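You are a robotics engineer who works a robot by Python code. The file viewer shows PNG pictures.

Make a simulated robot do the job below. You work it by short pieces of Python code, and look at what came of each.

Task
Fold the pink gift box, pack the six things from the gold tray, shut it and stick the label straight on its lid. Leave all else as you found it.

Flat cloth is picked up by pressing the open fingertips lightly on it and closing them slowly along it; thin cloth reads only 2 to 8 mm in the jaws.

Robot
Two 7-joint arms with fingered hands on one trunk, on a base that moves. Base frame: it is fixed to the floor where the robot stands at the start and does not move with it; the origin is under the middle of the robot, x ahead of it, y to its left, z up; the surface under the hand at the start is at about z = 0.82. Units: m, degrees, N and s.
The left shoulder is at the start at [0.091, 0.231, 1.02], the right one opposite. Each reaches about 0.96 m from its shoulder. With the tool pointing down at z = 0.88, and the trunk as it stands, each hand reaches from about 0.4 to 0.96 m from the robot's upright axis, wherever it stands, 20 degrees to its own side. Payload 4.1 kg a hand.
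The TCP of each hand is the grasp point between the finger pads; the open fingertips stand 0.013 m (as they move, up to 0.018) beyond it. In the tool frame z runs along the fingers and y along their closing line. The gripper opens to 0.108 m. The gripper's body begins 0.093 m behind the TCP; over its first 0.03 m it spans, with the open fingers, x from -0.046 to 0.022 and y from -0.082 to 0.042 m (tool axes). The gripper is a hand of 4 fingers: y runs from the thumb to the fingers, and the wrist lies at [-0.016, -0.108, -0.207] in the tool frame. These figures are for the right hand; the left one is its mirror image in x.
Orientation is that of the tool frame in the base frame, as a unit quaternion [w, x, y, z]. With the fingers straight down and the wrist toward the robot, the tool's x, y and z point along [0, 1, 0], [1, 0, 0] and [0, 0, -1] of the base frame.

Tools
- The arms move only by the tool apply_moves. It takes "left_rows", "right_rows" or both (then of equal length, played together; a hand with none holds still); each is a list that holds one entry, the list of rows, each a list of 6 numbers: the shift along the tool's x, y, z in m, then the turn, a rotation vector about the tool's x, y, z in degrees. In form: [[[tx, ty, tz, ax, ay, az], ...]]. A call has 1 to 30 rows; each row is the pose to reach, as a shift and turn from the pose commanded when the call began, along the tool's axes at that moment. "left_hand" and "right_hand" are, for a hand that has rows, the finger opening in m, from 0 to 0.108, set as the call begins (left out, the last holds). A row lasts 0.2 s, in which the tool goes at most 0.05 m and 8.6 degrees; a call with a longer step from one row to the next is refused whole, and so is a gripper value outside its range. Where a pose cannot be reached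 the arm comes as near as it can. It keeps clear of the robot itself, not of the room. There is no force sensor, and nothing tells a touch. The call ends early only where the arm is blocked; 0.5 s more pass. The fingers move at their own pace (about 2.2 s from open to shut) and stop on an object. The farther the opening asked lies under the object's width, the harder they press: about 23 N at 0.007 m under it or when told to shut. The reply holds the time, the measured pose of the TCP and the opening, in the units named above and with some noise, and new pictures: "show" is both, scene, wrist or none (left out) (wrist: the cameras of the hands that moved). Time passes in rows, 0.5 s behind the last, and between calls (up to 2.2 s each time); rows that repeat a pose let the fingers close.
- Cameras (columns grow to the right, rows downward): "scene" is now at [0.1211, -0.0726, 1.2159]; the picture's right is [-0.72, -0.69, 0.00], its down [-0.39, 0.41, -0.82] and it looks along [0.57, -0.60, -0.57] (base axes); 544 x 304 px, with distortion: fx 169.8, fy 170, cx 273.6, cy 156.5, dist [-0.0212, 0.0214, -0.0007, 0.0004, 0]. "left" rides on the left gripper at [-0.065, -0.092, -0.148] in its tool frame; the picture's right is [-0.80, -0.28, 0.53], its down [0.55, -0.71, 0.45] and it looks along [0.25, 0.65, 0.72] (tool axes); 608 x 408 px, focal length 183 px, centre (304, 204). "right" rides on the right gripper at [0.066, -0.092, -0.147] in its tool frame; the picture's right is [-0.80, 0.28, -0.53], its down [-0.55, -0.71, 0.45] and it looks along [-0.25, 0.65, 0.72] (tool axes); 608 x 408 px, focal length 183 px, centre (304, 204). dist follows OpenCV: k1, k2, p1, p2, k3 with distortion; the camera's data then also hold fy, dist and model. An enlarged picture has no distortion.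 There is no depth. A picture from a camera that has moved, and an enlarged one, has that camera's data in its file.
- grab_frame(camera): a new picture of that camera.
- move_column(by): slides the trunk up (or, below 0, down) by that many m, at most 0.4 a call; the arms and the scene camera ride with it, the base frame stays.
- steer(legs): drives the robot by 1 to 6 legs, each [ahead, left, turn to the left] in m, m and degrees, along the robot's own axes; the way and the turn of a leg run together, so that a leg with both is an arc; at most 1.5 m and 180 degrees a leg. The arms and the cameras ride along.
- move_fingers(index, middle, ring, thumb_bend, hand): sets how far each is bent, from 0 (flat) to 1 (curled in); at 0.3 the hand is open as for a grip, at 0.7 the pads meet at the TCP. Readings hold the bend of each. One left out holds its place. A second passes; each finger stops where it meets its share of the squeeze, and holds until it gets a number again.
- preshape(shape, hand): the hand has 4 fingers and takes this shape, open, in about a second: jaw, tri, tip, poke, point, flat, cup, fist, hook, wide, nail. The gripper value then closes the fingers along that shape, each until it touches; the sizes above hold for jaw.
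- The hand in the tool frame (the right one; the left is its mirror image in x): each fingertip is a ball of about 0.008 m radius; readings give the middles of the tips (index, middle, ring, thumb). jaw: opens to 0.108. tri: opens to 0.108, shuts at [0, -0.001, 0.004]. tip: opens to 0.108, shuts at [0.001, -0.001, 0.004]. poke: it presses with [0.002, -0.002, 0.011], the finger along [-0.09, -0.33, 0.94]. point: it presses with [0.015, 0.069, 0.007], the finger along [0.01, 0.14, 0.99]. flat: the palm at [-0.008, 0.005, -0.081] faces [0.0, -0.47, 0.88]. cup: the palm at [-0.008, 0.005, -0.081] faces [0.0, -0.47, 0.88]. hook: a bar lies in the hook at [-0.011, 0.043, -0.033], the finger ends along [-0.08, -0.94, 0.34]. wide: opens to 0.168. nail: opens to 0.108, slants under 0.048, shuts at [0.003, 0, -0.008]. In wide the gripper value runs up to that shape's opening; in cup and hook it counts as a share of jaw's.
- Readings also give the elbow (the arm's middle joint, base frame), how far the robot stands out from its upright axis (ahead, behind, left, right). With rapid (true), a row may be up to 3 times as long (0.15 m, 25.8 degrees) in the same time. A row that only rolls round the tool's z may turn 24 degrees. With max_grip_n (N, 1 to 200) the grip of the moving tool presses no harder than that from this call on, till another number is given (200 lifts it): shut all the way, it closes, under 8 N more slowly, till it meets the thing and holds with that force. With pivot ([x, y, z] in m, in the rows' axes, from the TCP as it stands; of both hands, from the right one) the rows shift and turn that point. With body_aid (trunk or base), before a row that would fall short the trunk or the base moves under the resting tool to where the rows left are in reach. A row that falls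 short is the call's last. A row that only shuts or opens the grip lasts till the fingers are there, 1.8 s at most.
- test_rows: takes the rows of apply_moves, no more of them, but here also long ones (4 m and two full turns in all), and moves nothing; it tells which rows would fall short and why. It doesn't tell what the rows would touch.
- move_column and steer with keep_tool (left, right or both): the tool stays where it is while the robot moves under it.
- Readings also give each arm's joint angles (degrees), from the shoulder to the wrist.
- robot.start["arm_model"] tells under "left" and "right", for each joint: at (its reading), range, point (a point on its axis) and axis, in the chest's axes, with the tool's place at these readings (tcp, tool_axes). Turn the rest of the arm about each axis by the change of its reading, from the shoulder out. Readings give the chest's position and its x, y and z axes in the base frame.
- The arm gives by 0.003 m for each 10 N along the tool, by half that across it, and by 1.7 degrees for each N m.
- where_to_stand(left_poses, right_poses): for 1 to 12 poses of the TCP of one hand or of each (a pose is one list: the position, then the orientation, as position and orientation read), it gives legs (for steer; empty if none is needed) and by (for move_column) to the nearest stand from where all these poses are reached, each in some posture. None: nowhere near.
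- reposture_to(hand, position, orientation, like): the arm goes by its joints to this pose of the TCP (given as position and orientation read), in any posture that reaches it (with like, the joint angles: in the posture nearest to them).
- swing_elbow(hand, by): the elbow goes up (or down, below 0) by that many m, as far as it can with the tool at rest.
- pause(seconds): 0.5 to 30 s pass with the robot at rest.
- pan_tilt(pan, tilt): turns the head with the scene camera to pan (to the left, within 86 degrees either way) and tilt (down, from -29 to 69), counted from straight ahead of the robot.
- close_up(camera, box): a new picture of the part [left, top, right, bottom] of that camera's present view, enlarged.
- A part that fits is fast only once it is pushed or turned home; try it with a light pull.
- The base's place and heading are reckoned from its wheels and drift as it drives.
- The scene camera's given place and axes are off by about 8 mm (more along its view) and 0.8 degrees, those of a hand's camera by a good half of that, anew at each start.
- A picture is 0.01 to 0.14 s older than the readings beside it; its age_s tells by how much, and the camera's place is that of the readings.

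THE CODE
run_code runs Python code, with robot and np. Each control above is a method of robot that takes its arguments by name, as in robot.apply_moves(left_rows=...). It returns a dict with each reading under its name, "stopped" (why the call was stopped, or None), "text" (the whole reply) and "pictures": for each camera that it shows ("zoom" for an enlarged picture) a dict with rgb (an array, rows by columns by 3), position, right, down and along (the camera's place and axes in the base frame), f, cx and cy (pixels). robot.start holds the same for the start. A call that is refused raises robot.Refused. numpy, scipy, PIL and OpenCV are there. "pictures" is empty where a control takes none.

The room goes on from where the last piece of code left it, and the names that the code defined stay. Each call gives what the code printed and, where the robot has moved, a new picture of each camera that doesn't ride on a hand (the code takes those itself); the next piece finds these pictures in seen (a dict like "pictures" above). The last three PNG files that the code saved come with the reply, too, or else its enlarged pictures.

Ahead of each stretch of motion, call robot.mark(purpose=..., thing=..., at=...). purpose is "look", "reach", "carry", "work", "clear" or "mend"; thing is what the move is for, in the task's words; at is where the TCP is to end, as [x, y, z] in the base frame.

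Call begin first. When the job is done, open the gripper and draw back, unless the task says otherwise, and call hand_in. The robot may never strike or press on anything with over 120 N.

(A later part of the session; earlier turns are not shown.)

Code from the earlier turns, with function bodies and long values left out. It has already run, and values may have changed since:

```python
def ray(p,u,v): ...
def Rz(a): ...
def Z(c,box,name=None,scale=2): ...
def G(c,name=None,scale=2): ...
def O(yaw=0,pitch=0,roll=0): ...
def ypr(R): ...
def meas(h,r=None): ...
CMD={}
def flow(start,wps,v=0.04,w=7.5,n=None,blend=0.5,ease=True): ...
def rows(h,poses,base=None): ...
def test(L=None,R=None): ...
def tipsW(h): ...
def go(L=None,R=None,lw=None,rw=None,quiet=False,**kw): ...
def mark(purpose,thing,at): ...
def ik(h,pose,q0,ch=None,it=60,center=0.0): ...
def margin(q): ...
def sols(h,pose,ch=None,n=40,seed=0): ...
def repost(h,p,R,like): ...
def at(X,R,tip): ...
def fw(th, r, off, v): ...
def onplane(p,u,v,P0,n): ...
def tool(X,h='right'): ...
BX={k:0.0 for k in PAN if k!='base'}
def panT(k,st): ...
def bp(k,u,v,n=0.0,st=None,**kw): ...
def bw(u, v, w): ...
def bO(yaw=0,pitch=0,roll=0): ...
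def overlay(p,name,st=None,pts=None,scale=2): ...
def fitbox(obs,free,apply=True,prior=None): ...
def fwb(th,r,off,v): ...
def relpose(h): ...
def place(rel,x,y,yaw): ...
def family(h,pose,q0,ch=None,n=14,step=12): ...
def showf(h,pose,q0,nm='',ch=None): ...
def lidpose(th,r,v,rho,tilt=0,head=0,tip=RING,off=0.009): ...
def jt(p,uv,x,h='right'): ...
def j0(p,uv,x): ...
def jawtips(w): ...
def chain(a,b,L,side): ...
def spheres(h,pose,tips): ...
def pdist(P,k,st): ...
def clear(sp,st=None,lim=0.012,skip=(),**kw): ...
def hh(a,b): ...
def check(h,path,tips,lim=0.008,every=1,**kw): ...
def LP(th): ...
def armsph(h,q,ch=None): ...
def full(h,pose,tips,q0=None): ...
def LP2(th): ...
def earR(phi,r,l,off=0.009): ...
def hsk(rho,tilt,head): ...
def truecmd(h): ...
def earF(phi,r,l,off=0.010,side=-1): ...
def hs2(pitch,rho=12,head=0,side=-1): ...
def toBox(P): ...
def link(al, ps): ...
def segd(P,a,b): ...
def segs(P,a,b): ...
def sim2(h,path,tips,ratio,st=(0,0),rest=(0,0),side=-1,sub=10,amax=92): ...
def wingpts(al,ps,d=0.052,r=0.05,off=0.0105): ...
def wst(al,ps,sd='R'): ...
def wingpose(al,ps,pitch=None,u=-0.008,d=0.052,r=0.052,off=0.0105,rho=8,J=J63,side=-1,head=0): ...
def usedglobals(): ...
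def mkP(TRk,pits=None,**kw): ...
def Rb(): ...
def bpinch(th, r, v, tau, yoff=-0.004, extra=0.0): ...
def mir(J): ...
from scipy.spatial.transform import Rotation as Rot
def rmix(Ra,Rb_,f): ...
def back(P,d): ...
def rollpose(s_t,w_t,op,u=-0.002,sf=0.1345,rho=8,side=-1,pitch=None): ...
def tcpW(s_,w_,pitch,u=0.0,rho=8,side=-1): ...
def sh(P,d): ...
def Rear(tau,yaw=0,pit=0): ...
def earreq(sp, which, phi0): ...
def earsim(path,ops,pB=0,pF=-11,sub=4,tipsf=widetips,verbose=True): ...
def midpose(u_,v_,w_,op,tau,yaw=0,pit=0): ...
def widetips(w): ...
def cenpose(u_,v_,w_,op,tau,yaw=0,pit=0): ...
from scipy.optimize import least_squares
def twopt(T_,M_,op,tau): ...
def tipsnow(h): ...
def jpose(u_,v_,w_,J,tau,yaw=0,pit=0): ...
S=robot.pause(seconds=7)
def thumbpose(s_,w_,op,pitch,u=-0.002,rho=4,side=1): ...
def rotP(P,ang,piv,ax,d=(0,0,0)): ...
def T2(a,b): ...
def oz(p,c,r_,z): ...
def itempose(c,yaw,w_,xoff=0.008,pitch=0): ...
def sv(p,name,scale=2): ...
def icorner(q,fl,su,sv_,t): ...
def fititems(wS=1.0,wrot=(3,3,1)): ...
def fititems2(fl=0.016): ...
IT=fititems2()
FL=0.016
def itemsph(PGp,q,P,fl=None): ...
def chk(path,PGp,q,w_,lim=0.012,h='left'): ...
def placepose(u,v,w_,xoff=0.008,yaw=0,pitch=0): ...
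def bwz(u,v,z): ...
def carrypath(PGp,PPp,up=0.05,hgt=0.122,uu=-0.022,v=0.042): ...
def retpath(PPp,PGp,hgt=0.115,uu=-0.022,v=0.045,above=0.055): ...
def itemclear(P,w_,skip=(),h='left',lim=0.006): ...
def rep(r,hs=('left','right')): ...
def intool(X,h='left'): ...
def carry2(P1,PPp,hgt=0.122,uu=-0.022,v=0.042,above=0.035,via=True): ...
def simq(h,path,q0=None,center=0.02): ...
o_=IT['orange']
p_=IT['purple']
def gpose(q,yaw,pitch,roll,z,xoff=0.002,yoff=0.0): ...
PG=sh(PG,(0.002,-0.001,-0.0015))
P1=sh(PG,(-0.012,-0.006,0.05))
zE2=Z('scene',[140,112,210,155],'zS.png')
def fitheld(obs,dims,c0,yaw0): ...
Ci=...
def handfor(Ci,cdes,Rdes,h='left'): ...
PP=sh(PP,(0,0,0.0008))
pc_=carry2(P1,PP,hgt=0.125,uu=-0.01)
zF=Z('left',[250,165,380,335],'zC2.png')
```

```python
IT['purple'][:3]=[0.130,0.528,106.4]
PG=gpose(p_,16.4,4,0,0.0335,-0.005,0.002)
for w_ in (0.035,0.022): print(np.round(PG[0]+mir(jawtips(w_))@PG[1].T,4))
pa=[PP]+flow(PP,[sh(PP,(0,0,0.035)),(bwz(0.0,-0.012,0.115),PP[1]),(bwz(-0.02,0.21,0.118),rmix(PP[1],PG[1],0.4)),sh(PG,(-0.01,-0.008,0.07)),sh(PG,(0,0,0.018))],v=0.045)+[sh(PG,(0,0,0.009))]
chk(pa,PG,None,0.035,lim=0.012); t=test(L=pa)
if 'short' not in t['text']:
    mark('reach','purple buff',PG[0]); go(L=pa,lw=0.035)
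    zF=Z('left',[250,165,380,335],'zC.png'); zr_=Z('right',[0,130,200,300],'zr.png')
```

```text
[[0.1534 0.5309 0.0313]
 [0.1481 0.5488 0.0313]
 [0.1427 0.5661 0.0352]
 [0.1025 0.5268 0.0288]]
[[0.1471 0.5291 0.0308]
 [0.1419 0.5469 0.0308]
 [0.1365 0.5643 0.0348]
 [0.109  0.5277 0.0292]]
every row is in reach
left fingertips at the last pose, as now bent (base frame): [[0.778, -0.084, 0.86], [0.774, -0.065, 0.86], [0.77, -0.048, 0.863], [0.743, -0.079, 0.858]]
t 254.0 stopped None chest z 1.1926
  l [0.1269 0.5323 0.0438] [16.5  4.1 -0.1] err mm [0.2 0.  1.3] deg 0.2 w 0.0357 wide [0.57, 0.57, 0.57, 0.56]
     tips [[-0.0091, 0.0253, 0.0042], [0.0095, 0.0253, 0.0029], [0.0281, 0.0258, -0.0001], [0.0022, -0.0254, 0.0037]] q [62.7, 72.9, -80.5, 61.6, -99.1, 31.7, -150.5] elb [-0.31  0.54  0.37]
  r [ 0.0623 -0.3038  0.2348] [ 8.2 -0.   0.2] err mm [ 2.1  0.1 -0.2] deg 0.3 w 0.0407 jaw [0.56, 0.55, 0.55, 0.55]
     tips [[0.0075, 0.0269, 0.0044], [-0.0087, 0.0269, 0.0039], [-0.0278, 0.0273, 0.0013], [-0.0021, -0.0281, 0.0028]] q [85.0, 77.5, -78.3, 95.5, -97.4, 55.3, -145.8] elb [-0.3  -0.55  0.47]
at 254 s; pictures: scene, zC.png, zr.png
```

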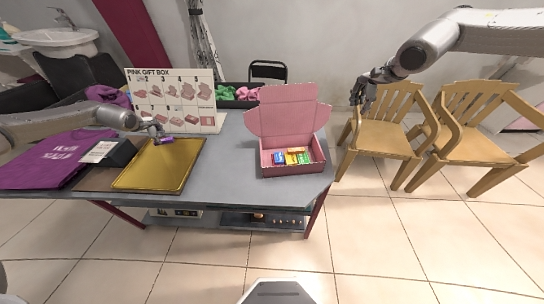

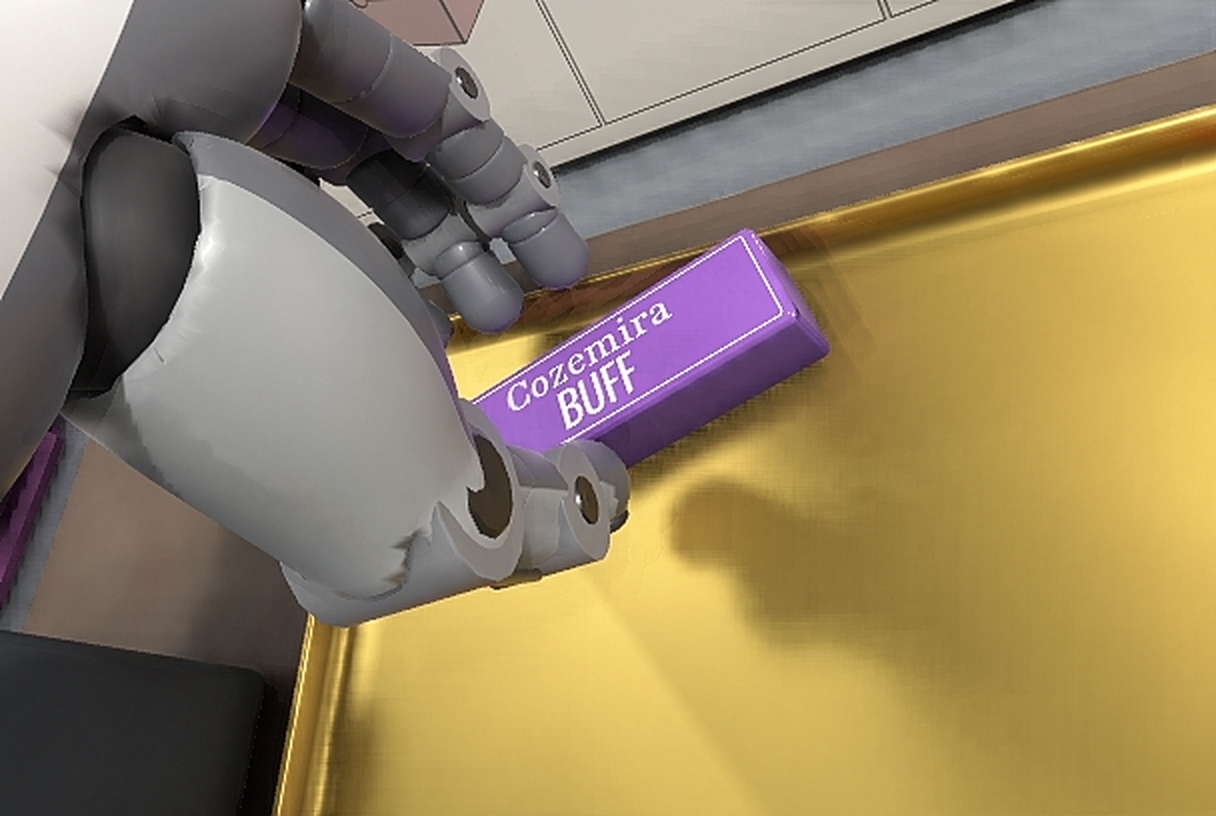

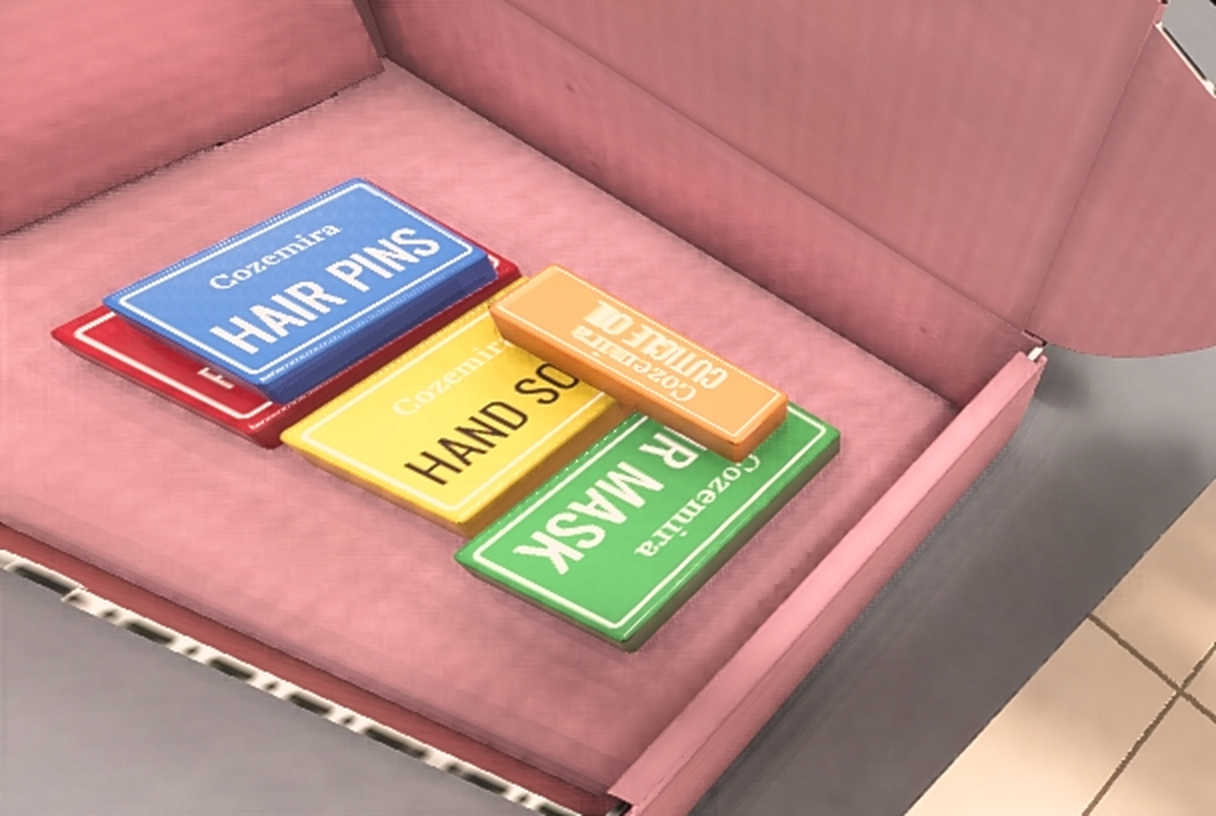

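```python
for c,z in (((751,228),0.0353),((793,316),0.0353),((830,352),FL),((472,401),0.0353),((570,444),0.0353)): X=oz(zF,*c,z); print(np.round(X,4),np.round(O(16.4).T@(X-meas('left')[0]),4))
print('rim outer',[np.round(oz(zF,*c,0.026),4) for c in ((1100,133),(820,213),(620,272),(450,316))])
print('orange in box',[np.round(toBox(oz(zr_,*c,0.044)),4) for c in ((552,265),(788,393),(737,445),(488,305))])
print(tipsW('left'))
```

```text
[0.1507 0.4875 0.0353] [-0.0497  0.0102  0.0085]
[0.1289 0.4823 0.0353] [-0.0486 -0.0121  0.0085]
[0.1293 0.4819 0.016 ] [-0.049  -0.0119  0.0278]
[0.1301 0.5581 0.0353] [0.0239 0.0104 0.0085]
[0.1147 0.532  0.0353] [ 0.0032 -0.0117  0.0085]
rim outer [array([0.1527, 0.4236, 0.026 ]), array([0.1552, 0.4755, 0.026 ]), array([0.157 , 0.5235, 0.026 ]), array([0.1608, 0.5747, 0.026 ])]
orange in box [array([0.0359, 0.0094, 0.044 ]), array([ 0.0382, -0.0659,  0.044 ]), array([ 0.0162, -0.0674,  0.044 ]), array([0.0164, 0.0096, 0.044 ])]
[[0.1539 0.5308 0.0414]
 [0.1486 0.5486 0.0427]
 [0.1435 0.5665 0.0457]
 [0.1022 0.5272 0.0383]]
at 254 s; pictures: none, as the robot has not moved
```

```python
Ry_=O(16.4)
PGa=sh(PG,Ry_@[0.002,-0.0042,0]+[0,0,0.0008]); PG=sh(PG,Ry_@[0.002,-0.003,0]+[0,0,-0.0005])
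go(L=[PGa],quiet=True); go(L=[PG,PG],lw=0.010,max_grip_n=12)
zF=Z('left',[250,165,380,335],'zC.png')
if 0.016<S['left_grip_width']<0.027:
    P1=sh(PG,(-0.012,-0.008,0.05))
    mark('carry','purple buff',bwz(-0.021,-0.028,0.042)); go(L=[sh(PG,(0,0,0.006)),sh(PG,(-0.002,0,0.016)),sh(PG,(-0.006,-0.003,0.034)),P1])
    zF=Z('left',[250,165,380,335],'zC2.png'); zE2=Z('scene',[125,112,195,155],'zS.png')
```

```text
t 254.5 stopped None chest z 1.1926
t 255.4 stopped None chest z 1.1926
  l [0.1237 0.5327 0.0326] [16.5  4.1 -0.1] err mm [ 0.4 -0.6 -0.4] deg 0.1 w 0.0214 wide [0.63, 0.63, 0.64, 0.61]
     tips [[-0.0097, 0.0172, 0.0037], [0.0092, 0.0167, 0.0043], [0.0279, 0.0151, -0.0004], [0.0008, -0.0212, 0.0026]] q [61.9, 72.8, -80.7, 61.7, -99.6, 30.7, -149.9] elb [-0.3   0.54  0.37]
  r [ 0.0622 -0.304   0.2348] [ 8.2 -0.   0.2] err mm [ 2.  -0.2 -0.2] deg 0.3 w 0.0407 jaw [0.56, 0.55, 0.55, 0.55]
     tips [[0.0075, 0.0269, 0.0044], [-0.0087, 0.0269, 0.0039], [-0.0278, 0.0273, 0.0013], [-0.0021, -0.0281, 0.0028]] q [85.0, 77.5, -78.3, 95.4, -97.4, 55.3, -145.8] elb [-0.3  -0.55  0.47]
t 256.7 stopped None chest z 1.1915
  l [0.111  0.5248 0.0827] [16.5  4.2  0.1] err mm [-0.3 -0.5 -0.3] deg 0.3 w 0.0205 wide [0.63, 0.64, 0.64, 0.61]
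     tips [[-0.0097, 0.0172, 0.0037], [0.0085, 0.0168, 0.004], [0.0278, 0.0152, -0.0004], [0.0011, -0.0183, 0.0036]] q [65.5, 77.8, -80.2, 69.2, -101.8, 35.4, -146.2] elb [-0.33  0.55  0.4 ]
  r [ 0.0621 -0.3041  0.235 ] [ 8.2 -0.   0.2] err mm [ 1.9 -0.2 -0. ] deg 0.3 w 0.0407 jaw [0.56, 0.55, 0.55, 0.55]
     tips [[0.0075, 0.0269, 0.0044], [-0.0087, 0.0269, 0.0039], [-0.0278, 0.0273, 0.0013], [-0.0021, -0.0281, 0.0028]] q [85.0, 77.5, -78.3, 95.4, -97.4, 55.3, -145.9] elb [-0.3  -0.55  0.47]
at 257 s; pictures: scene, zC.png, zC2.png, zS.png
```

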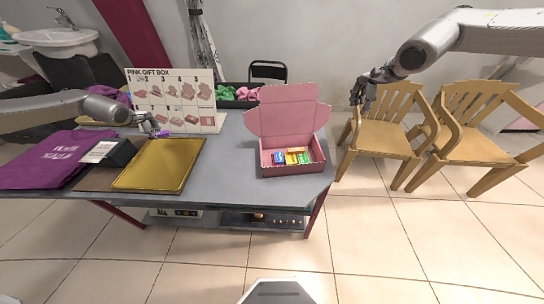

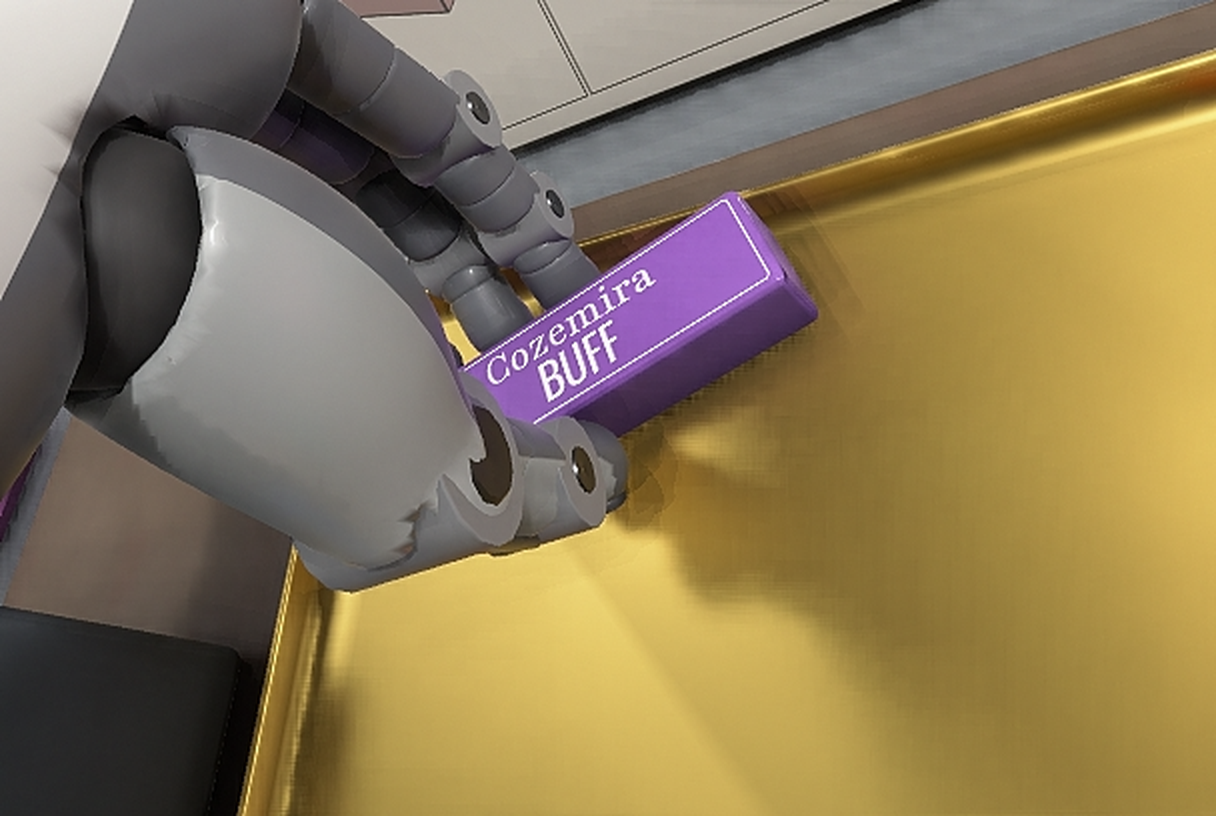

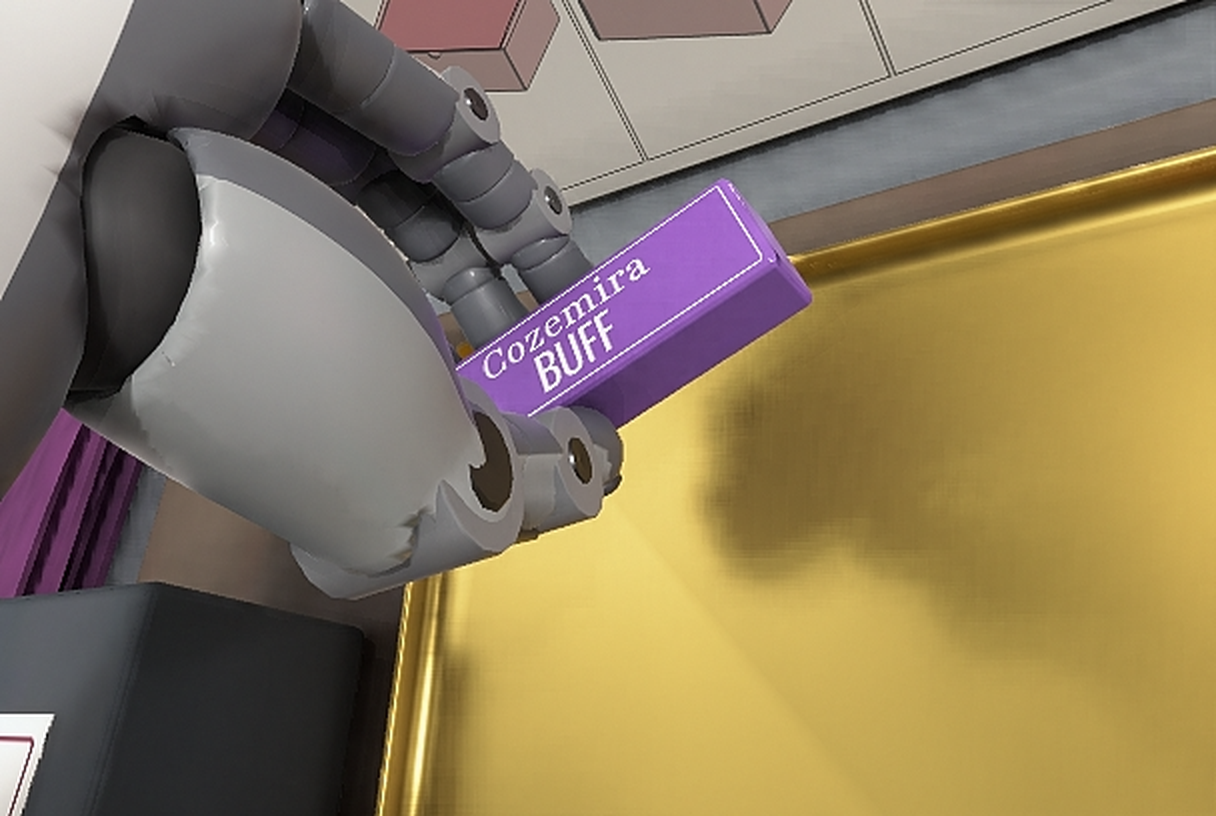

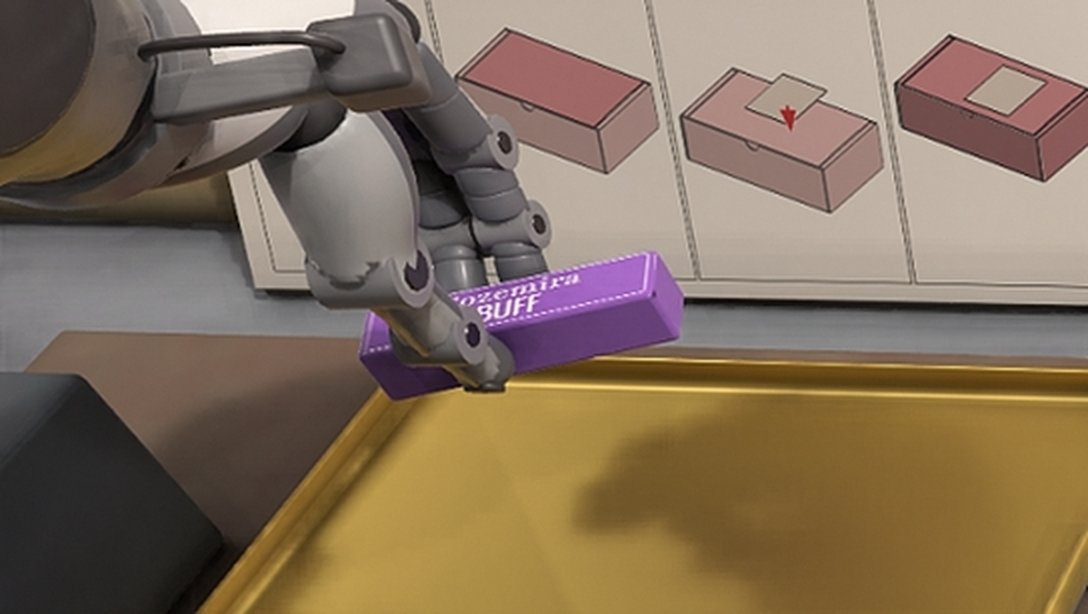

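```python
Rm=bO(-1,4,0); PP=(bwz(-0.020,-0.027,0.0235+0.0168)-(Rm@[-0.0085,0,0])*[1,1,0],Rm)
pc_=carry2(P1,PP,hgt=0.125,uu=-0.022); print(len(pc_)); chk(pc_,PG,p_,0.02,lim=0.015); t=test(L=pc_)
if 'short' not in t['text']:
    go(L=pc_); zr_=Z('right',[0,130,200,300],'zr.png'); zF=Z('left',[250,165,380,335],'zC2.png')
```

```text
21
every row is in reach
left fingertips at the last pose, as now bent (base frame): [[0.548, -0.681, 0.857], [0.549, -0.663, 0.857], [0.549, -0.644, 0.86], [0.513, -0.669, 0.856]]
t 261.4 stopped None chest z 1.1938
  l [-0.0023 -0.0929  0.0454] [5.3 4.7 0. ] err mm [-0.2 -2.6  5.1] deg 0.7 w 0.0203 wide [0.64, 0.64, 0.65, 0.62]
     tips [[-0.0097, 0.0172, 0.0037], [0.0098, 0.0161, 0.0041], [0.0281, 0.0158, 0.0], [0.0011, -0.0183, 0.0036]] q [81.1, 21.2, -80.5, 91.3, -139.6, 84.3, -83.8] elb [-0.14  0.24  0.34]
  r [ 0.0599 -0.3059  0.2349] [ 8.2 -0.1  0.2] err mm [-0.3 -2.  -0.1] deg 0.3 w 0.0407 jaw [0.56, 0.55, 0.55, 0.55]
     tips [[0.0075, 0.0269, 0.0044], [-0.0087, 0.0269, 0.0039], [-0.0278, 0.0273, 0.0013], [-0.0021, -0.0281, 0.0028]] q [84.9, 77.3, -78.4, 95.4, -97.6, 55.2, -145.6] elb [-0.3  -0.55  0.47]
at 261 s; pictures: scene, zr.png, zC2.png
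```

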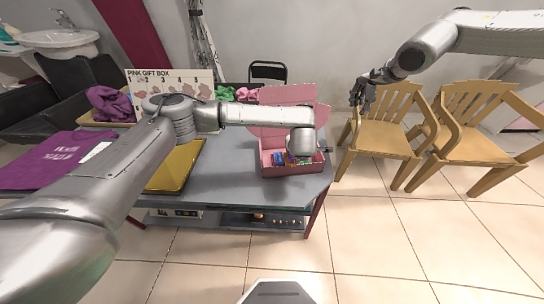

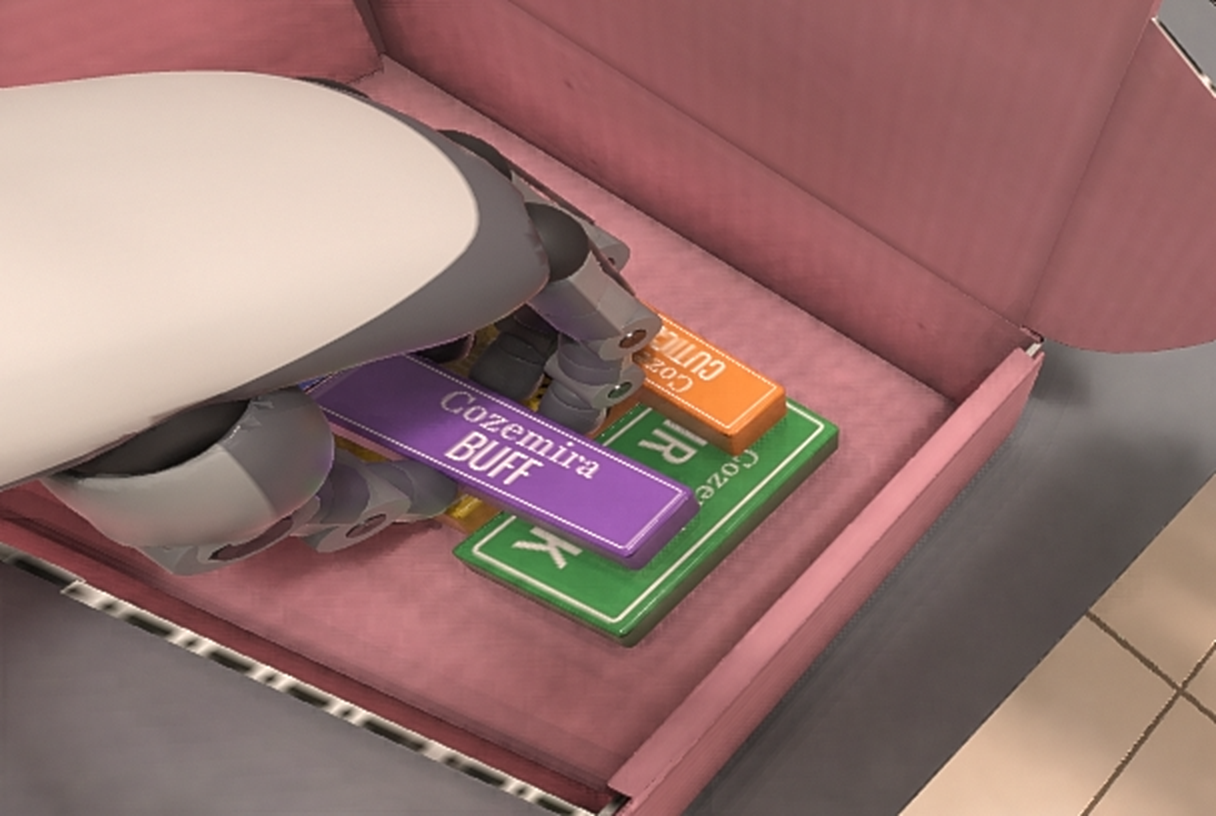

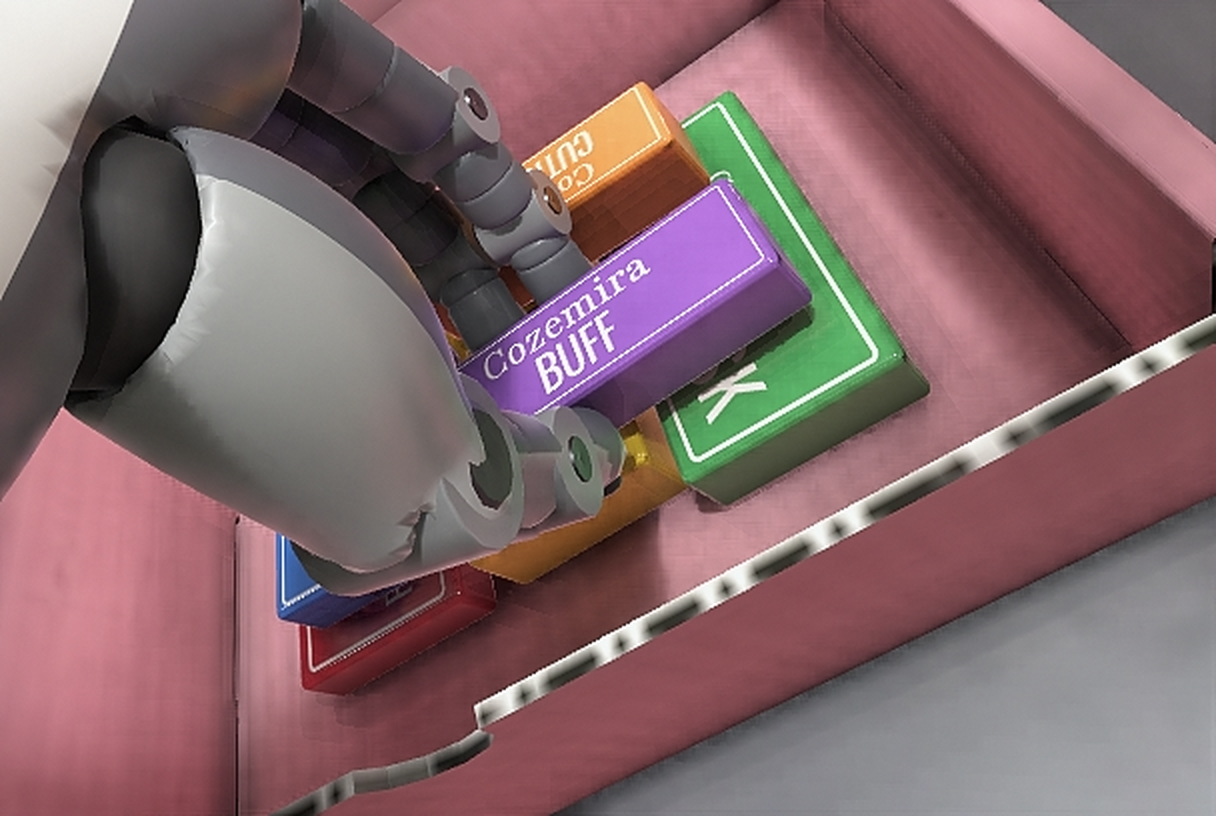

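```python
def lidframe(lid,st=None):
    o=bp('lid',0.153,0,st=st,lid=lid); er=bp('lid',1.153,0,st=st,lid=lid)-o; ev=bp('lid',0.153,1,st=st,lid=lid)-o; nn=bp('lid',0.153,0,1,st=st,lid=lid)-o
    return o,er,ev,nn
def th2lid(th): return 180-BX['B']-th
def flappose(s,a,th,r=0.112,l=0.028,tau=22,p=0,lead=0,yo=0.0):
    o,er,ev,nn=lidframe(th2lid(th))
    def fr(a):
        a=np.radians(a); return s*ev*np.cos(a)+nn*np.sin(a), nn*np.cos(a)-s*ev*np.sin(a)
    el,nf=fr(a); X=o+s*0.113*ev+er*r+el*l-nf*yo
    el,nf=fr(a+lead); y=-nf; z=-er*np.cos(np.radians(tau))-el*np.sin(np.radians(tau))
    c,s_=np.cos(np.radians(p)),np.sin(np.radians(p)); y,z=y*c+z*s_,z*c-y*s_
    return X,np.array([np.cross(y,z),y,z]).T
print(np.round(lidframe(1)[3],2))
J0=jawtips(0.003)
def evalS1(seq,verbose=True,qL=None,qR=None,J=J0):
    qL=np.array(qL if qL is not None else S['left_joint angles']); qR=np.array(qR if qR is not None else S['right_joint angles'])
    for (a,th,kw) in seq:
        PL_,PR_=flappose(1,a,th,**kw),flappose(-1,a,th,**kw)
        sL,qL,eL=full('left',PL_,mir(J),qL); sR,qR,eR=full('right',PR_,J,qR)
        k=dict(lid=th2lid(th),dL=a,dR=a)
        print('a%d th%d'%(a,th),kw,'hh',hh(sL,sR),'| L',np.round(qL).astype(int).tolist(),'%.3f'%eL,'| R',np.round(qR).astype(int).tolist(),'%.3f'%eR)
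        print('      L:',clear(sL,lim=0.012,skip=('dL','eFL','eBL','eFR','eBR'),**k),'| R:',clear(sR,lim=0.012,skip=('dR','eFL','eBL','eFR','eBR'),**k))
seq=[(0,94,dict(tau=22)),(20,94,dict(tau=22,lead=8)),(45,92,dict(tau=22,lead=8)),(65,88,dict(tau=22,p=8,lead=5)),(80,85,dict(tau=22,p=15,lead=3)),(95,80,dict(tau=22,p=18)),(95,65,dict(tau=20,p=18)),(95,50,dict(tau=18,p=18)),(95,35,dict(tau=15,p=18))]
evalS1(seq)
```

```text
[-0.99 -0.11  0.08]
a0 th94 {'tau': 22} hh cam/cam 224 | L [78, 55, -68, 90, -109, 58, -109] 0.000 | R [77, 62, -76, 78, -83, 46, -147] 0.000
      L: lid~i8(out)11 | R: lid~i8(out)11
a20 th94 {'tau': 22, 'lead': 8} hh cam/cam 130 | L [83, 49, -71, 96, -123, 79, -72] 0.000 | R [88, 62, -85, 90, -109, 54, -94] 0.000
      L:  | R: 
a45 th92 {'tau': 22, 'lead': 8} hh cam/cam 55 | L [87, 40, -72, 94, -126, 100, -46] 0.000 | R [92, 56, -87, 96, -119, 75, -60] 0.000
      L:  | R: 
a65 th88 {'tau': 22, 'p': 8, 'lead': 5} hh cam/cam 60 | L [85, 37, -70, 93, -124, 106, -32] 0.000 | R [92, 55, -85, 96, -117, 81, -45] 0.000
      L:  | R: 
a80 th85 {'tau': 22, 'p': 15, 'lead': 3} hh w0/w0 79 | L [83, 36, -67, 93, -123, 108, -19] 0.000 | R [90, 55, -83, 97, -115, 83, -33] 0.000
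      L: lid~i8(in)12 | R: lid~i8(in)12
a95 th80 {'tau': 22, 'p': 18} hh w0/w0 48 | L [82, 33, -66, 95, -126, 111, -5] 0.000 | R [89, 54, -82, 101, -118, 87, -17] 0.000
      L: lid~i8(in)11 | R: lid~i8(in)11
a95 th65 {'tau': 20, 'p': 18} hh w0/w0 55 | L [81, 32, -72, 106, -136, 114, 8] 0.000 | R [87, 55, -85, 115, -133, 88, 0] 0.000
      L: lid~i8(in)11 | R: lid~i8(in)11
a95 th50 {'tau': 18, 'p': 18} hh w3/w3 20 | L [85, 29, -86, 111, -143, 115, 26] 0.000 | R [82, 53, -90, 124, -152, 94, 15] 0.000
      L: lid~i8(in)11 | R: lid~i8(in)11
a95 th35 {'tau': 15, 'p': 18} hh w3/w3 -25 | L [92, 19, -105, 110, -144, 115, 48] 0.000 | R [89, 44, -111, 126, -164, 101, 39] 0.000
      L: lid~i8(in)11 sL~r7(out)5 tL~r8(out)3 iL~r8(out)4 | R: lid~i8(in)11 sR~r7(out)5 tR~r8(out)3 iR~r8(out)4
at 261 s; pictures: none, as the robot has not moved
```

```python
def mkseq(tau0=22,tau1=15,p1=24,l=0.026,r=0.113,th1=42):
    K_=dict(r=r,l=l)
    return [(0,94,dict(tau=tau0,**K_)),(20,94,dict(tau=tau0,lead=8,**K_)),(45,92,dict(tau=tau0,lead=8,p=3,**K_)),(65,88,dict(tau=tau0,p=10,lead=5,**K_)),(80,84,dict(tau=tau0,p=p1*0.7,lead=3,**K_)),(95,76,dict(tau=tau0,p=p1*0.85,**K_)),(95,60,dict(tau=(tau0+tau1)/2,p=p1,**K_)),(93,50,dict(tau=tau1+1,p=p1,**K_)),(91,th1,dict(tau=tau1,p=p1,**K_))]
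def testS1(seq):
    L=[sh(CMD['left'],(0,0,0.10))]; R=[sh(CMD['right'],(0,0,0.02))]
    a,th,kw=seq[0]
    L+=[(bwz(0.02,0.15,0.22),flappose(1,a,th,**kw)[1]),back(flappose(1,a,th,**kw),0.06)]; R+=[back(flappose(-1,a,th,**kw),0.06)]*2
    for a,th,kw in seq: L.append(flappose(1,a,th,**kw)); R.append(flappose(-1,a,th,**kw))
    r=robot.test_rows(left_rows=rows('left',L),right_rows=rows('right',R)); print('\n'.join(x for x in r['text'].split('\n') if 'fingertips' not in x))
for kw in (dict(),dict(tau0=18,tau1=10,p1=24),dict(tau0=18,tau1=10,p1=18)):
    print(kw); seq=mkseq(**kw); evalS1(seq); testS1(seq)
```

```text
{}
a0 th94 {'tau': 22, 'r': 0.113, 'l': 0.026} hh cam/cam 220 | L [78, 55, -68, 90, -110, 58, -109] 0.000 | R [77, 62, -76, 78, -83, 46, -147] 0.000
      L: lid~i8(out)9 | R: lid~i8(out)9
a20 th94 {'tau': 22, 'lead': 8, 'r': 0.113, 'l': 0.026} hh cam/cam 126 | L [83, 49, -71, 96, -123, 79, -72] 0.000 | R [88, 62, -85, 90, -109, 55, -94] 0.000
      L: lid~i8(out)11 | R: lid~i8(out)11
a45 th92 {'tau': 22, 'lead': 8, 'p': 3, 'r': 0.113, 'l': 0.026} hh cam/cam 68 | L [86, 41, -71, 93, -124, 97, -48] 0.000 | R [92, 57, -86, 94, -116, 72, -63] 0.000
      L: lid~i8(in)11 | R: lid~i8(in)11
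a65 th88 {'tau': 22, 'p': 10, 'lead': 5, 'r': 0.113, 'l': 0.026} hh cam/cam 70 | L [85, 38, -69, 93, -123, 104, -32] 0.000 | R [91, 56, -85, 96, -115, 79, -47] 0.000
      L: lid~i8(in)10 | R: lid~i8(in)10
a80 th84 {'tau': 22, 'p': 16.799999999999997, 'lead': 3, 'r': 0.113, 'l': 0.026} hh cam/cam 92 | L [83, 37, -67, 95, -123, 106, -19] 0.000 | R [90, 56, -83, 98, -115, 81, -33] 0.000
      L: lid~i8(in)10 | R: lid~i8(in)10
a95 th76 {'tau': 22, 'p': 20.4, 'r': 0.113, 'l': 0.026} hh w0/w0 69 | L [81, 35, -67, 100, -129, 110, -1] 0.000 | R [88, 56, -83, 106, -122, 83, -13] 0.000
      L: lid~i8(in)9 | R: lid~i8(in)9
a95 th60 {'tau': 18.5, 'p': 24, 'r': 0.113, 'l': 0.026} hh w3/w3 100 | L [79, 35, -73, 112, -141, 110, 11] 0.000 | R [84, 59, -85, 120, -139, 81, 2] 0.000
      L: lid~i8(in)9 | R: lid~i8(in)9
a93 th50 {'tau': 16, 'p': 24, 'r': 0.113, 'l': 0.026} hh w3/w3 90 | L [78, 33, -78, 117, -150, 113, 16] 0.000 | R [81, 59, -87, 126, -152, 85, 9] 0.000
      L: lid~i8(in)9 | R: lid~i8(in)9
a91 th42 {'tau': 15, 'p': 24, 'r': 0.113, 'l': 0.026} hh w3/w3 76 | L [79, 31, -86, 119, -157, 115, 22] 0.000 | R [82, 57, -96, 129, -164, 88, 18] 0.002
      L: lid~i8(in)9 | R: lid~i8(in)9
every row is in reach
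{'tau0': 18, 'tau1': 10, 'p1': 24}
a0 th94 {'tau': 18, 'r': 0.113, 'l': 0.026} hh cam/cam 197 | L [79, 53, -68, 89, -111, 62, -110] 0.000 | R [79, 61, -76, 79, -87, 48, -145] 0.000
      L: lid~i8(out)9 | R: lid~i8(out)9
a20 th94 {'tau': 18, 'lead': 8, 'r': 0.113, 'l': 0.026} hh cam/cam 105 | L [85, 47, -72, 93, -121, 82, -75] 0.000 | R [89, 60, -84, 89, -109, 59, -96] 0.000
      L: lid~i8(out)11 | R: lid~i8(out)11
a45 th92 {'tau': 18, 'lead': 8, 'p': 3, 'r': 0.113, 'l': 0.026} hh cam/cam 53 | L [87, 40, -72, 90, -121, 99, -51] 0.000 | R [92, 55, -86, 91, -114, 76, -67] 0.000
      L: lid~i8(in)12 | R: lid~i8(in)12
a65 th88 {'tau': 18, 'p': 10, 'lead': 5, 'r': 0.113, 'l': 0.026} hh cam/cam 62 | L [86, 37, -70, 89, -120, 104, -35] 0.000 | R [92, 54, -85, 92, -113, 82, -51] 0.000
      L: lid~i8(in)11 | R: lid~i8(in)11
a80 th84 {'tau': 18, 'p': 16.799999999999997, 'lead': 3, 'r': 0.113, 'l': 0.026} hh w0/w0 89 | L [84, 37, -67, 91, -120, 106, -22] 0.000 | R [90, 55, -83, 95, -112, 83, -37] 0.000
      L: lid~i8(in)10 | R: lid~i8(in)10
a95 th76 {'tau': 18, 'p': 20.4, 'r': 0.113, 'l': 0.026} hh w0/w0 70 | L [82, 35, -67, 97, -125, 109, -3] 0.000 | R [89, 56, -82, 103, -117, 84, -17] 0.000
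      L: lid~i8(in)9 | R: lid~i8(in)9
a95 th60 {'tau': 14.0, 'p': 24, 'r': 0.113, 'l': 0.026} hh w0/w0 107 | L [79, 36, -71, 111, -136, 108, 9] 0.000 | R [84, 60, -84, 117, -133, 80, -2] 0.000
      L: lid~i8(in)9 | R: lid~i8(in)9
a93 th50 {'tau': 11, 'p': 24, 'r': 0.113, 'l': 0.026} hh w3/w3 100 | L [78, 35, -76, 116, -144, 110, 14] 0.000 | R [82, 60, -86, 123, -145, 82, 5] 0.000
      L: lid~i8(in)9 | R: lid~i8(in)9
a91 th42 {'tau': 10, 'p': 24, 'r': 0.113, 'l': 0.026} hh w3/w3 91 | L [78, 33, -82, 119, -153, 113, 18] 0.000 | R [78, 59, -89, 128, -158, 86, 10] 0.000
      L: lid~i8(in)9 | R: lid~i8(in)9
every row is in reach
{'tau0': 18, 'tau1': 10, 'p1': 18}
a0 th94 {'tau': 18, 'r': 0.113, 'l': 0.026} hh cam/cam 197 | L [79, 53, -68, 89, -111, 62, -110] 0.000 | R [79, 61, -76, 79, -87, 48, -145] 0.000
      L: lid~i8(out)9 | R: lid~i8(out)9
a20 th94 {'tau': 18, 'lead': 8, 'r': 0.113, 'l': 0.026} hh cam/cam 105 | L [85, 47, -72, 93, -121, 82, -75] 0.000 | R [89, 60, -84, 89, -109, 59, -96] 0.000
      L: lid~i8(out)11 | R: lid~i8(out)11
a45 th92 {'tau': 18, 'lead': 8, 'p': 3, 'r': 0.113, 'l': 0.026} hh cam/cam 53 | L [87, 40, -72, 90, -121, 99, -51] 0.000 | R [92, 55, -86, 91, -114, 76, -67] 0.000
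      L: lid~i8(in)12 | R: lid~i8(in)12
a65 th88 {'tau': 18, 'p': 10, 'lead': 5, 'r': 0.113, 'l': 0.026} hh cam/cam 62 | L [86, 37, -70, 89, -120, 104, -35] 0.000 | R [92, 54, -85, 92, -113, 82, -51] 0.000
      L: lid~i8(in)11 | R: lid~i8(in)11
a80 th84 {'tau': 18, 'p': 12.6, 'lead': 3, 'r': 0.113, 'l': 0.026} hh w0/w0 56 | L [85, 35, -69, 90, -121, 109, -21] 0.000 | R [92, 53, -84, 95, -114, 86, -35] 0.000
      L: lid~i8(in)10 | R: lid~i8(in)10
a95 th76 {'tau': 18, 'p': 15.299999999999999, 'r': 0.113, 'l': 0.026} hh w0/w0 30 | L [83, 32, -68, 94, -124, 113, -3] 0.000 | R [90, 53, -84, 101, -118, 89, -15] 0.000
      L: lid~i8(in)9 | R: lid~i8(in)9
a95 th60 {'tau': 14.0, 'p': 18, 'r': 0.113, 'l': 0.026} hh w3/w3 59 | L [81, 33, -73, 107, -134, 113, 10] 0.000 | R [87, 56, -86, 116, -133, 87, 1] 0.000
      L: lid~i8(in)9 | R: lid~i8(in)9
a93 th50 {'tau': 11, 'p': 18, 'r': 0.113, 'l': 0.026} hh w3/w3 47 | L [81, 31, -78, 111, -142, 115, 16] 0.000 | R [85, 55, -89, 122, -144, 89, 8] 0.000
      L: lid~i8(in)10 | R: lid~i8(in)10
a91 th42 {'tau': 10, 'p': 18, 'r': 0.113, 'l': 0.026} hh w3/w3 32 | L [84, 29, -88, 113, -145, 115, 25] 0.000 | R [82, 54, -92, 126, -155, 93, 13] 0.000
      L: lid~i8(in)10 | R: lid~i8(in)10
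every row is in reach
at 261 s; pictures: scene
```

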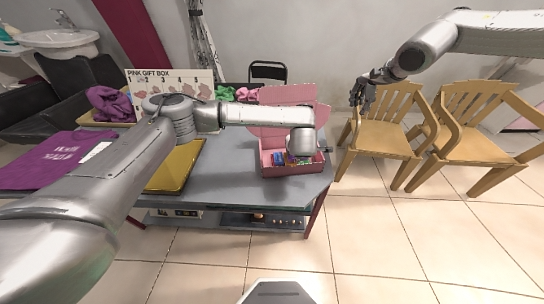

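```python
zb=Z('scene',[230,75,350,190],'zb.png'); overlay(zb,'zbo.png'); pr1=G('right'); overlay(pr1,'ro.png')
th0=180-BX['B']-BX['lid']; print(th0)
KW=dict(tau=18,r=0.113,l=0.027,yo=0.002)
FL0,FR0=flappose(1,0,th0,**KW),flappose(-1,0,th0,**KW)
pL=[PP]+flow(PP,[sh(PP,(0,0,0.04)),(bwz(-0.01,0.05,0.16),rmix(PP[1],FL0[1],0.3)),(bwz(0.04,0.15,0.255),rmix(PP[1],FL0[1],0.9)),back(FL0,0.055),FL0],v=0.04)
pR=flow(CMD['right'],[sh(back(FR0,0.06),(0,0,0.005)),FR0],v=0.03)
pR=[CMD['right']]*(len(pL)-len(pR))+pR
print(len(pL),len(pR)); chk(pL,None,None,0.032,lim=0.012); print(); chk(pR,None,None,0.032,lim=0.012,h='right')
t=test(L=pL,R=pR)
for a,th,kw in mkseq(18,10,22)[4:]:
    sp=[x for x in spheres('left',flappose(1,a,th,**kw),mir(J0)) if x[0] not in('i8','m8','r8','t3')]
    print(a,th,clear(sp,lim=0.006,lid=th2lid(th),dL=a,dR=a))
```

```text
94.35036569938006
13 13

every row is in reach
left fingertips at the last pose, as now bent (base frame): [[0.673, -0.53, 1.005], [0.672, -0.511, 0.999], [0.673, -0.493, 0.998], [0.637, -0.518, 1.006]]
right fingertips at the last pose, as now bent (base frame): [[0.67, -0.792, 1.004], [0.669, -0.808, 0.999], [0.668, -0.827, 0.996], [0.614, -0.799, 1.006]]
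80 84 dL~t2(in)5
95 76 dL~t2(in)4
95 60 dL~t2(in)3
93 50 dL~t2(in)3
91 42 dL~t2(in)3
at 261 s; pictures: scene, zb.png, zbo.png, ro.png
```

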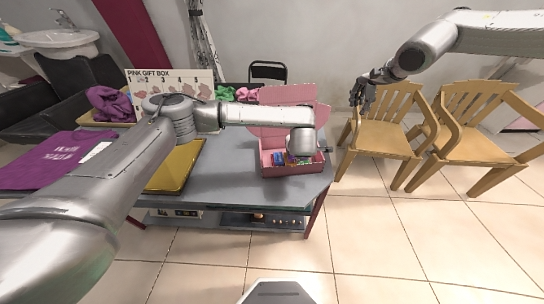

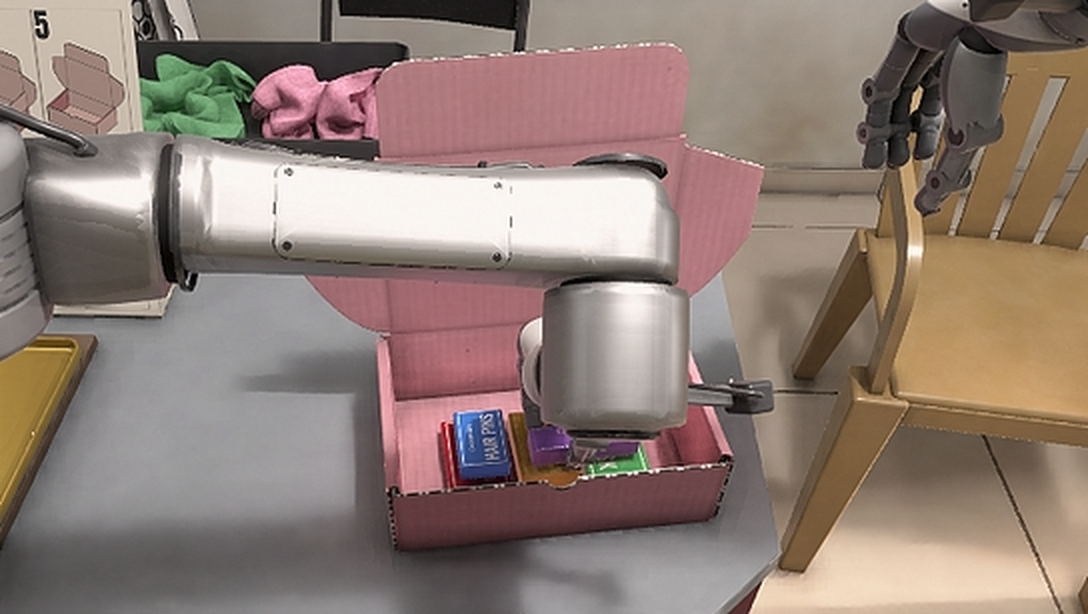

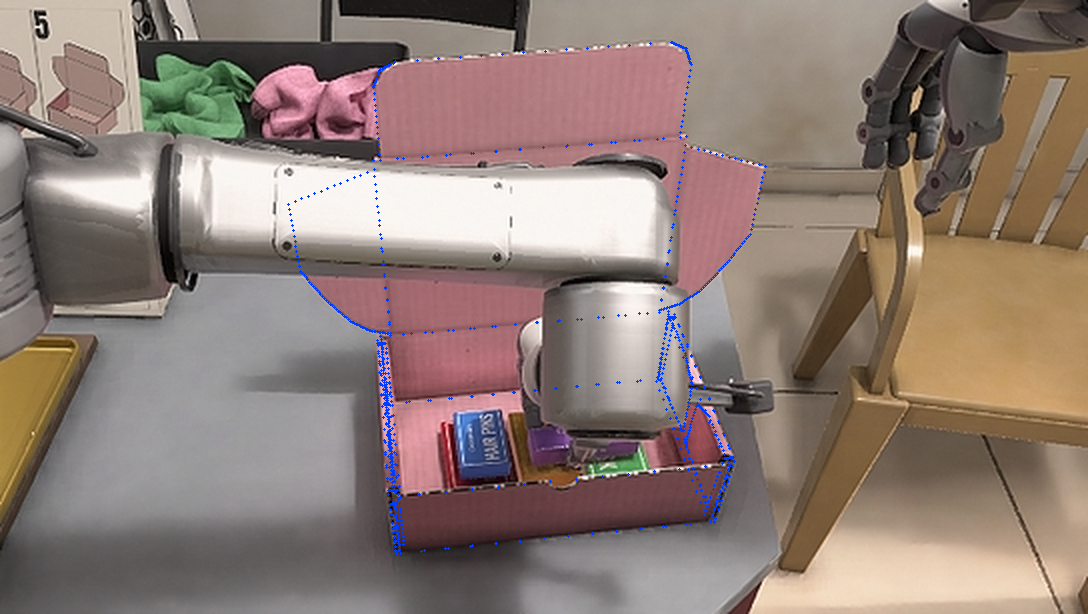

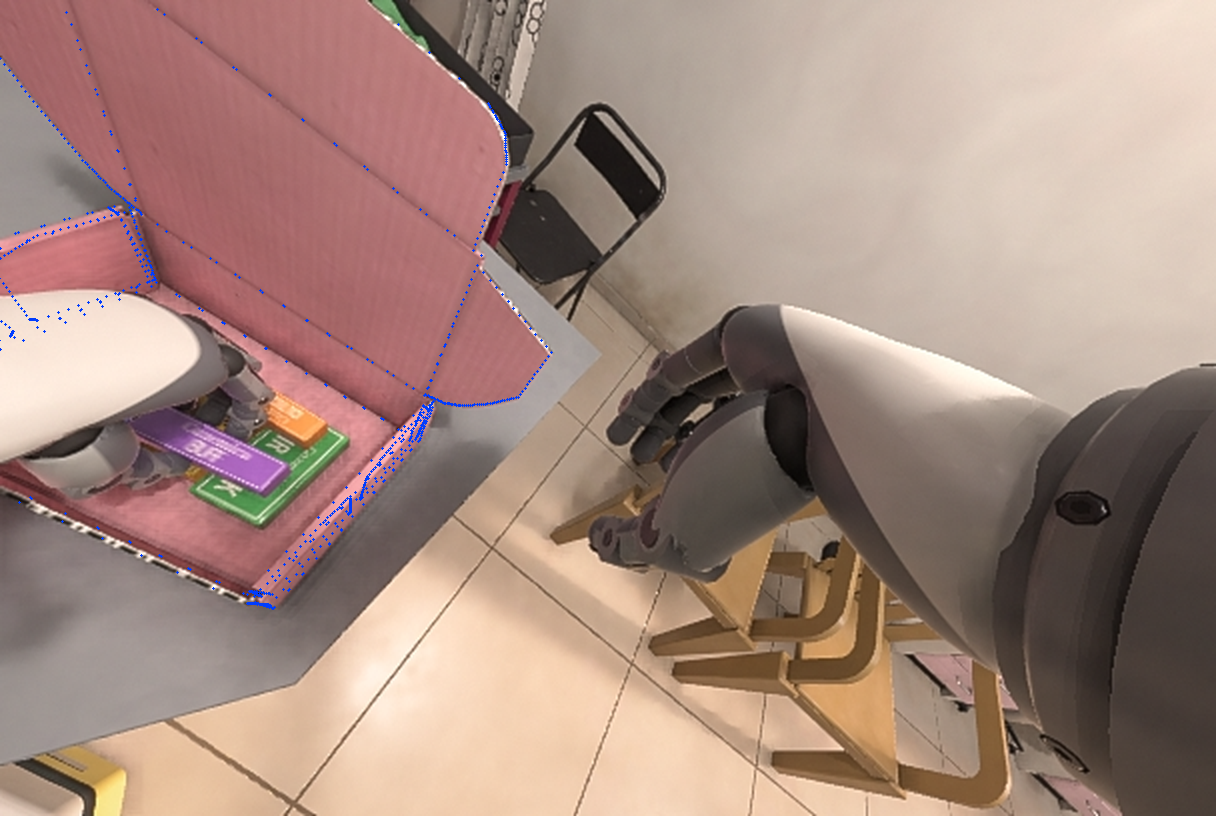

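```python
mark('reach',"gift box lid's side flaps",FL0[0]); go(L=pL,R=pR,lw=0.031,rw=0.031)
pl1=G('left'); pr1=G('right'); overlay(pl1,'lo.png',pts=tipsW('left')); overlay(pr1,'ro.png',pts=tipsW('right')); zb=Z('scene',[215,60,365,190],'zb.png')
```

```text
t 266.1 stopped None chest z 1.1924
  l [0.0984 0.0801 0.1878] [  7.7  -4.6 -17.7] err mm [1.7 0.2 0.1] deg 0.2 w 0.0321 wide [0.59, 0.58, 0.58, 0.58]
     tips [[-0.0096, 0.0232, 0.0038], [0.0098, 0.0225, 0.0045], [0.0275, 0.0233, 0.0005], [0.0013, -0.0244, 0.0028]] q [77.3, 51.9, -64.5, 88.3, -111.8, 63.9, -111.6] elb [-0.19  0.43  0.39]
  r [ 0.1284 -0.1988  0.1875] [ 4.9 -4.6 18. ] err mm [ 1.3 -0.4 -0.2] deg 0.1 w 0.0318 jaw [0.58, 0.59, 0.58, 0.59]
     tips [[0.0076, 0.0241, 0.0033], [-0.0101, 0.0226, 0.0047], [-0.028, 0.0245, 0.0018], [-0.0005, -0.0237, 0.0031]] q [78.8, 61.0, -75.2, 77.4, -86.4, 49.0, -146.4] elb [-0.22 -0.49  0.41]
at 266 s; pictures: scene, lo.png, ro.png, zb.png
```

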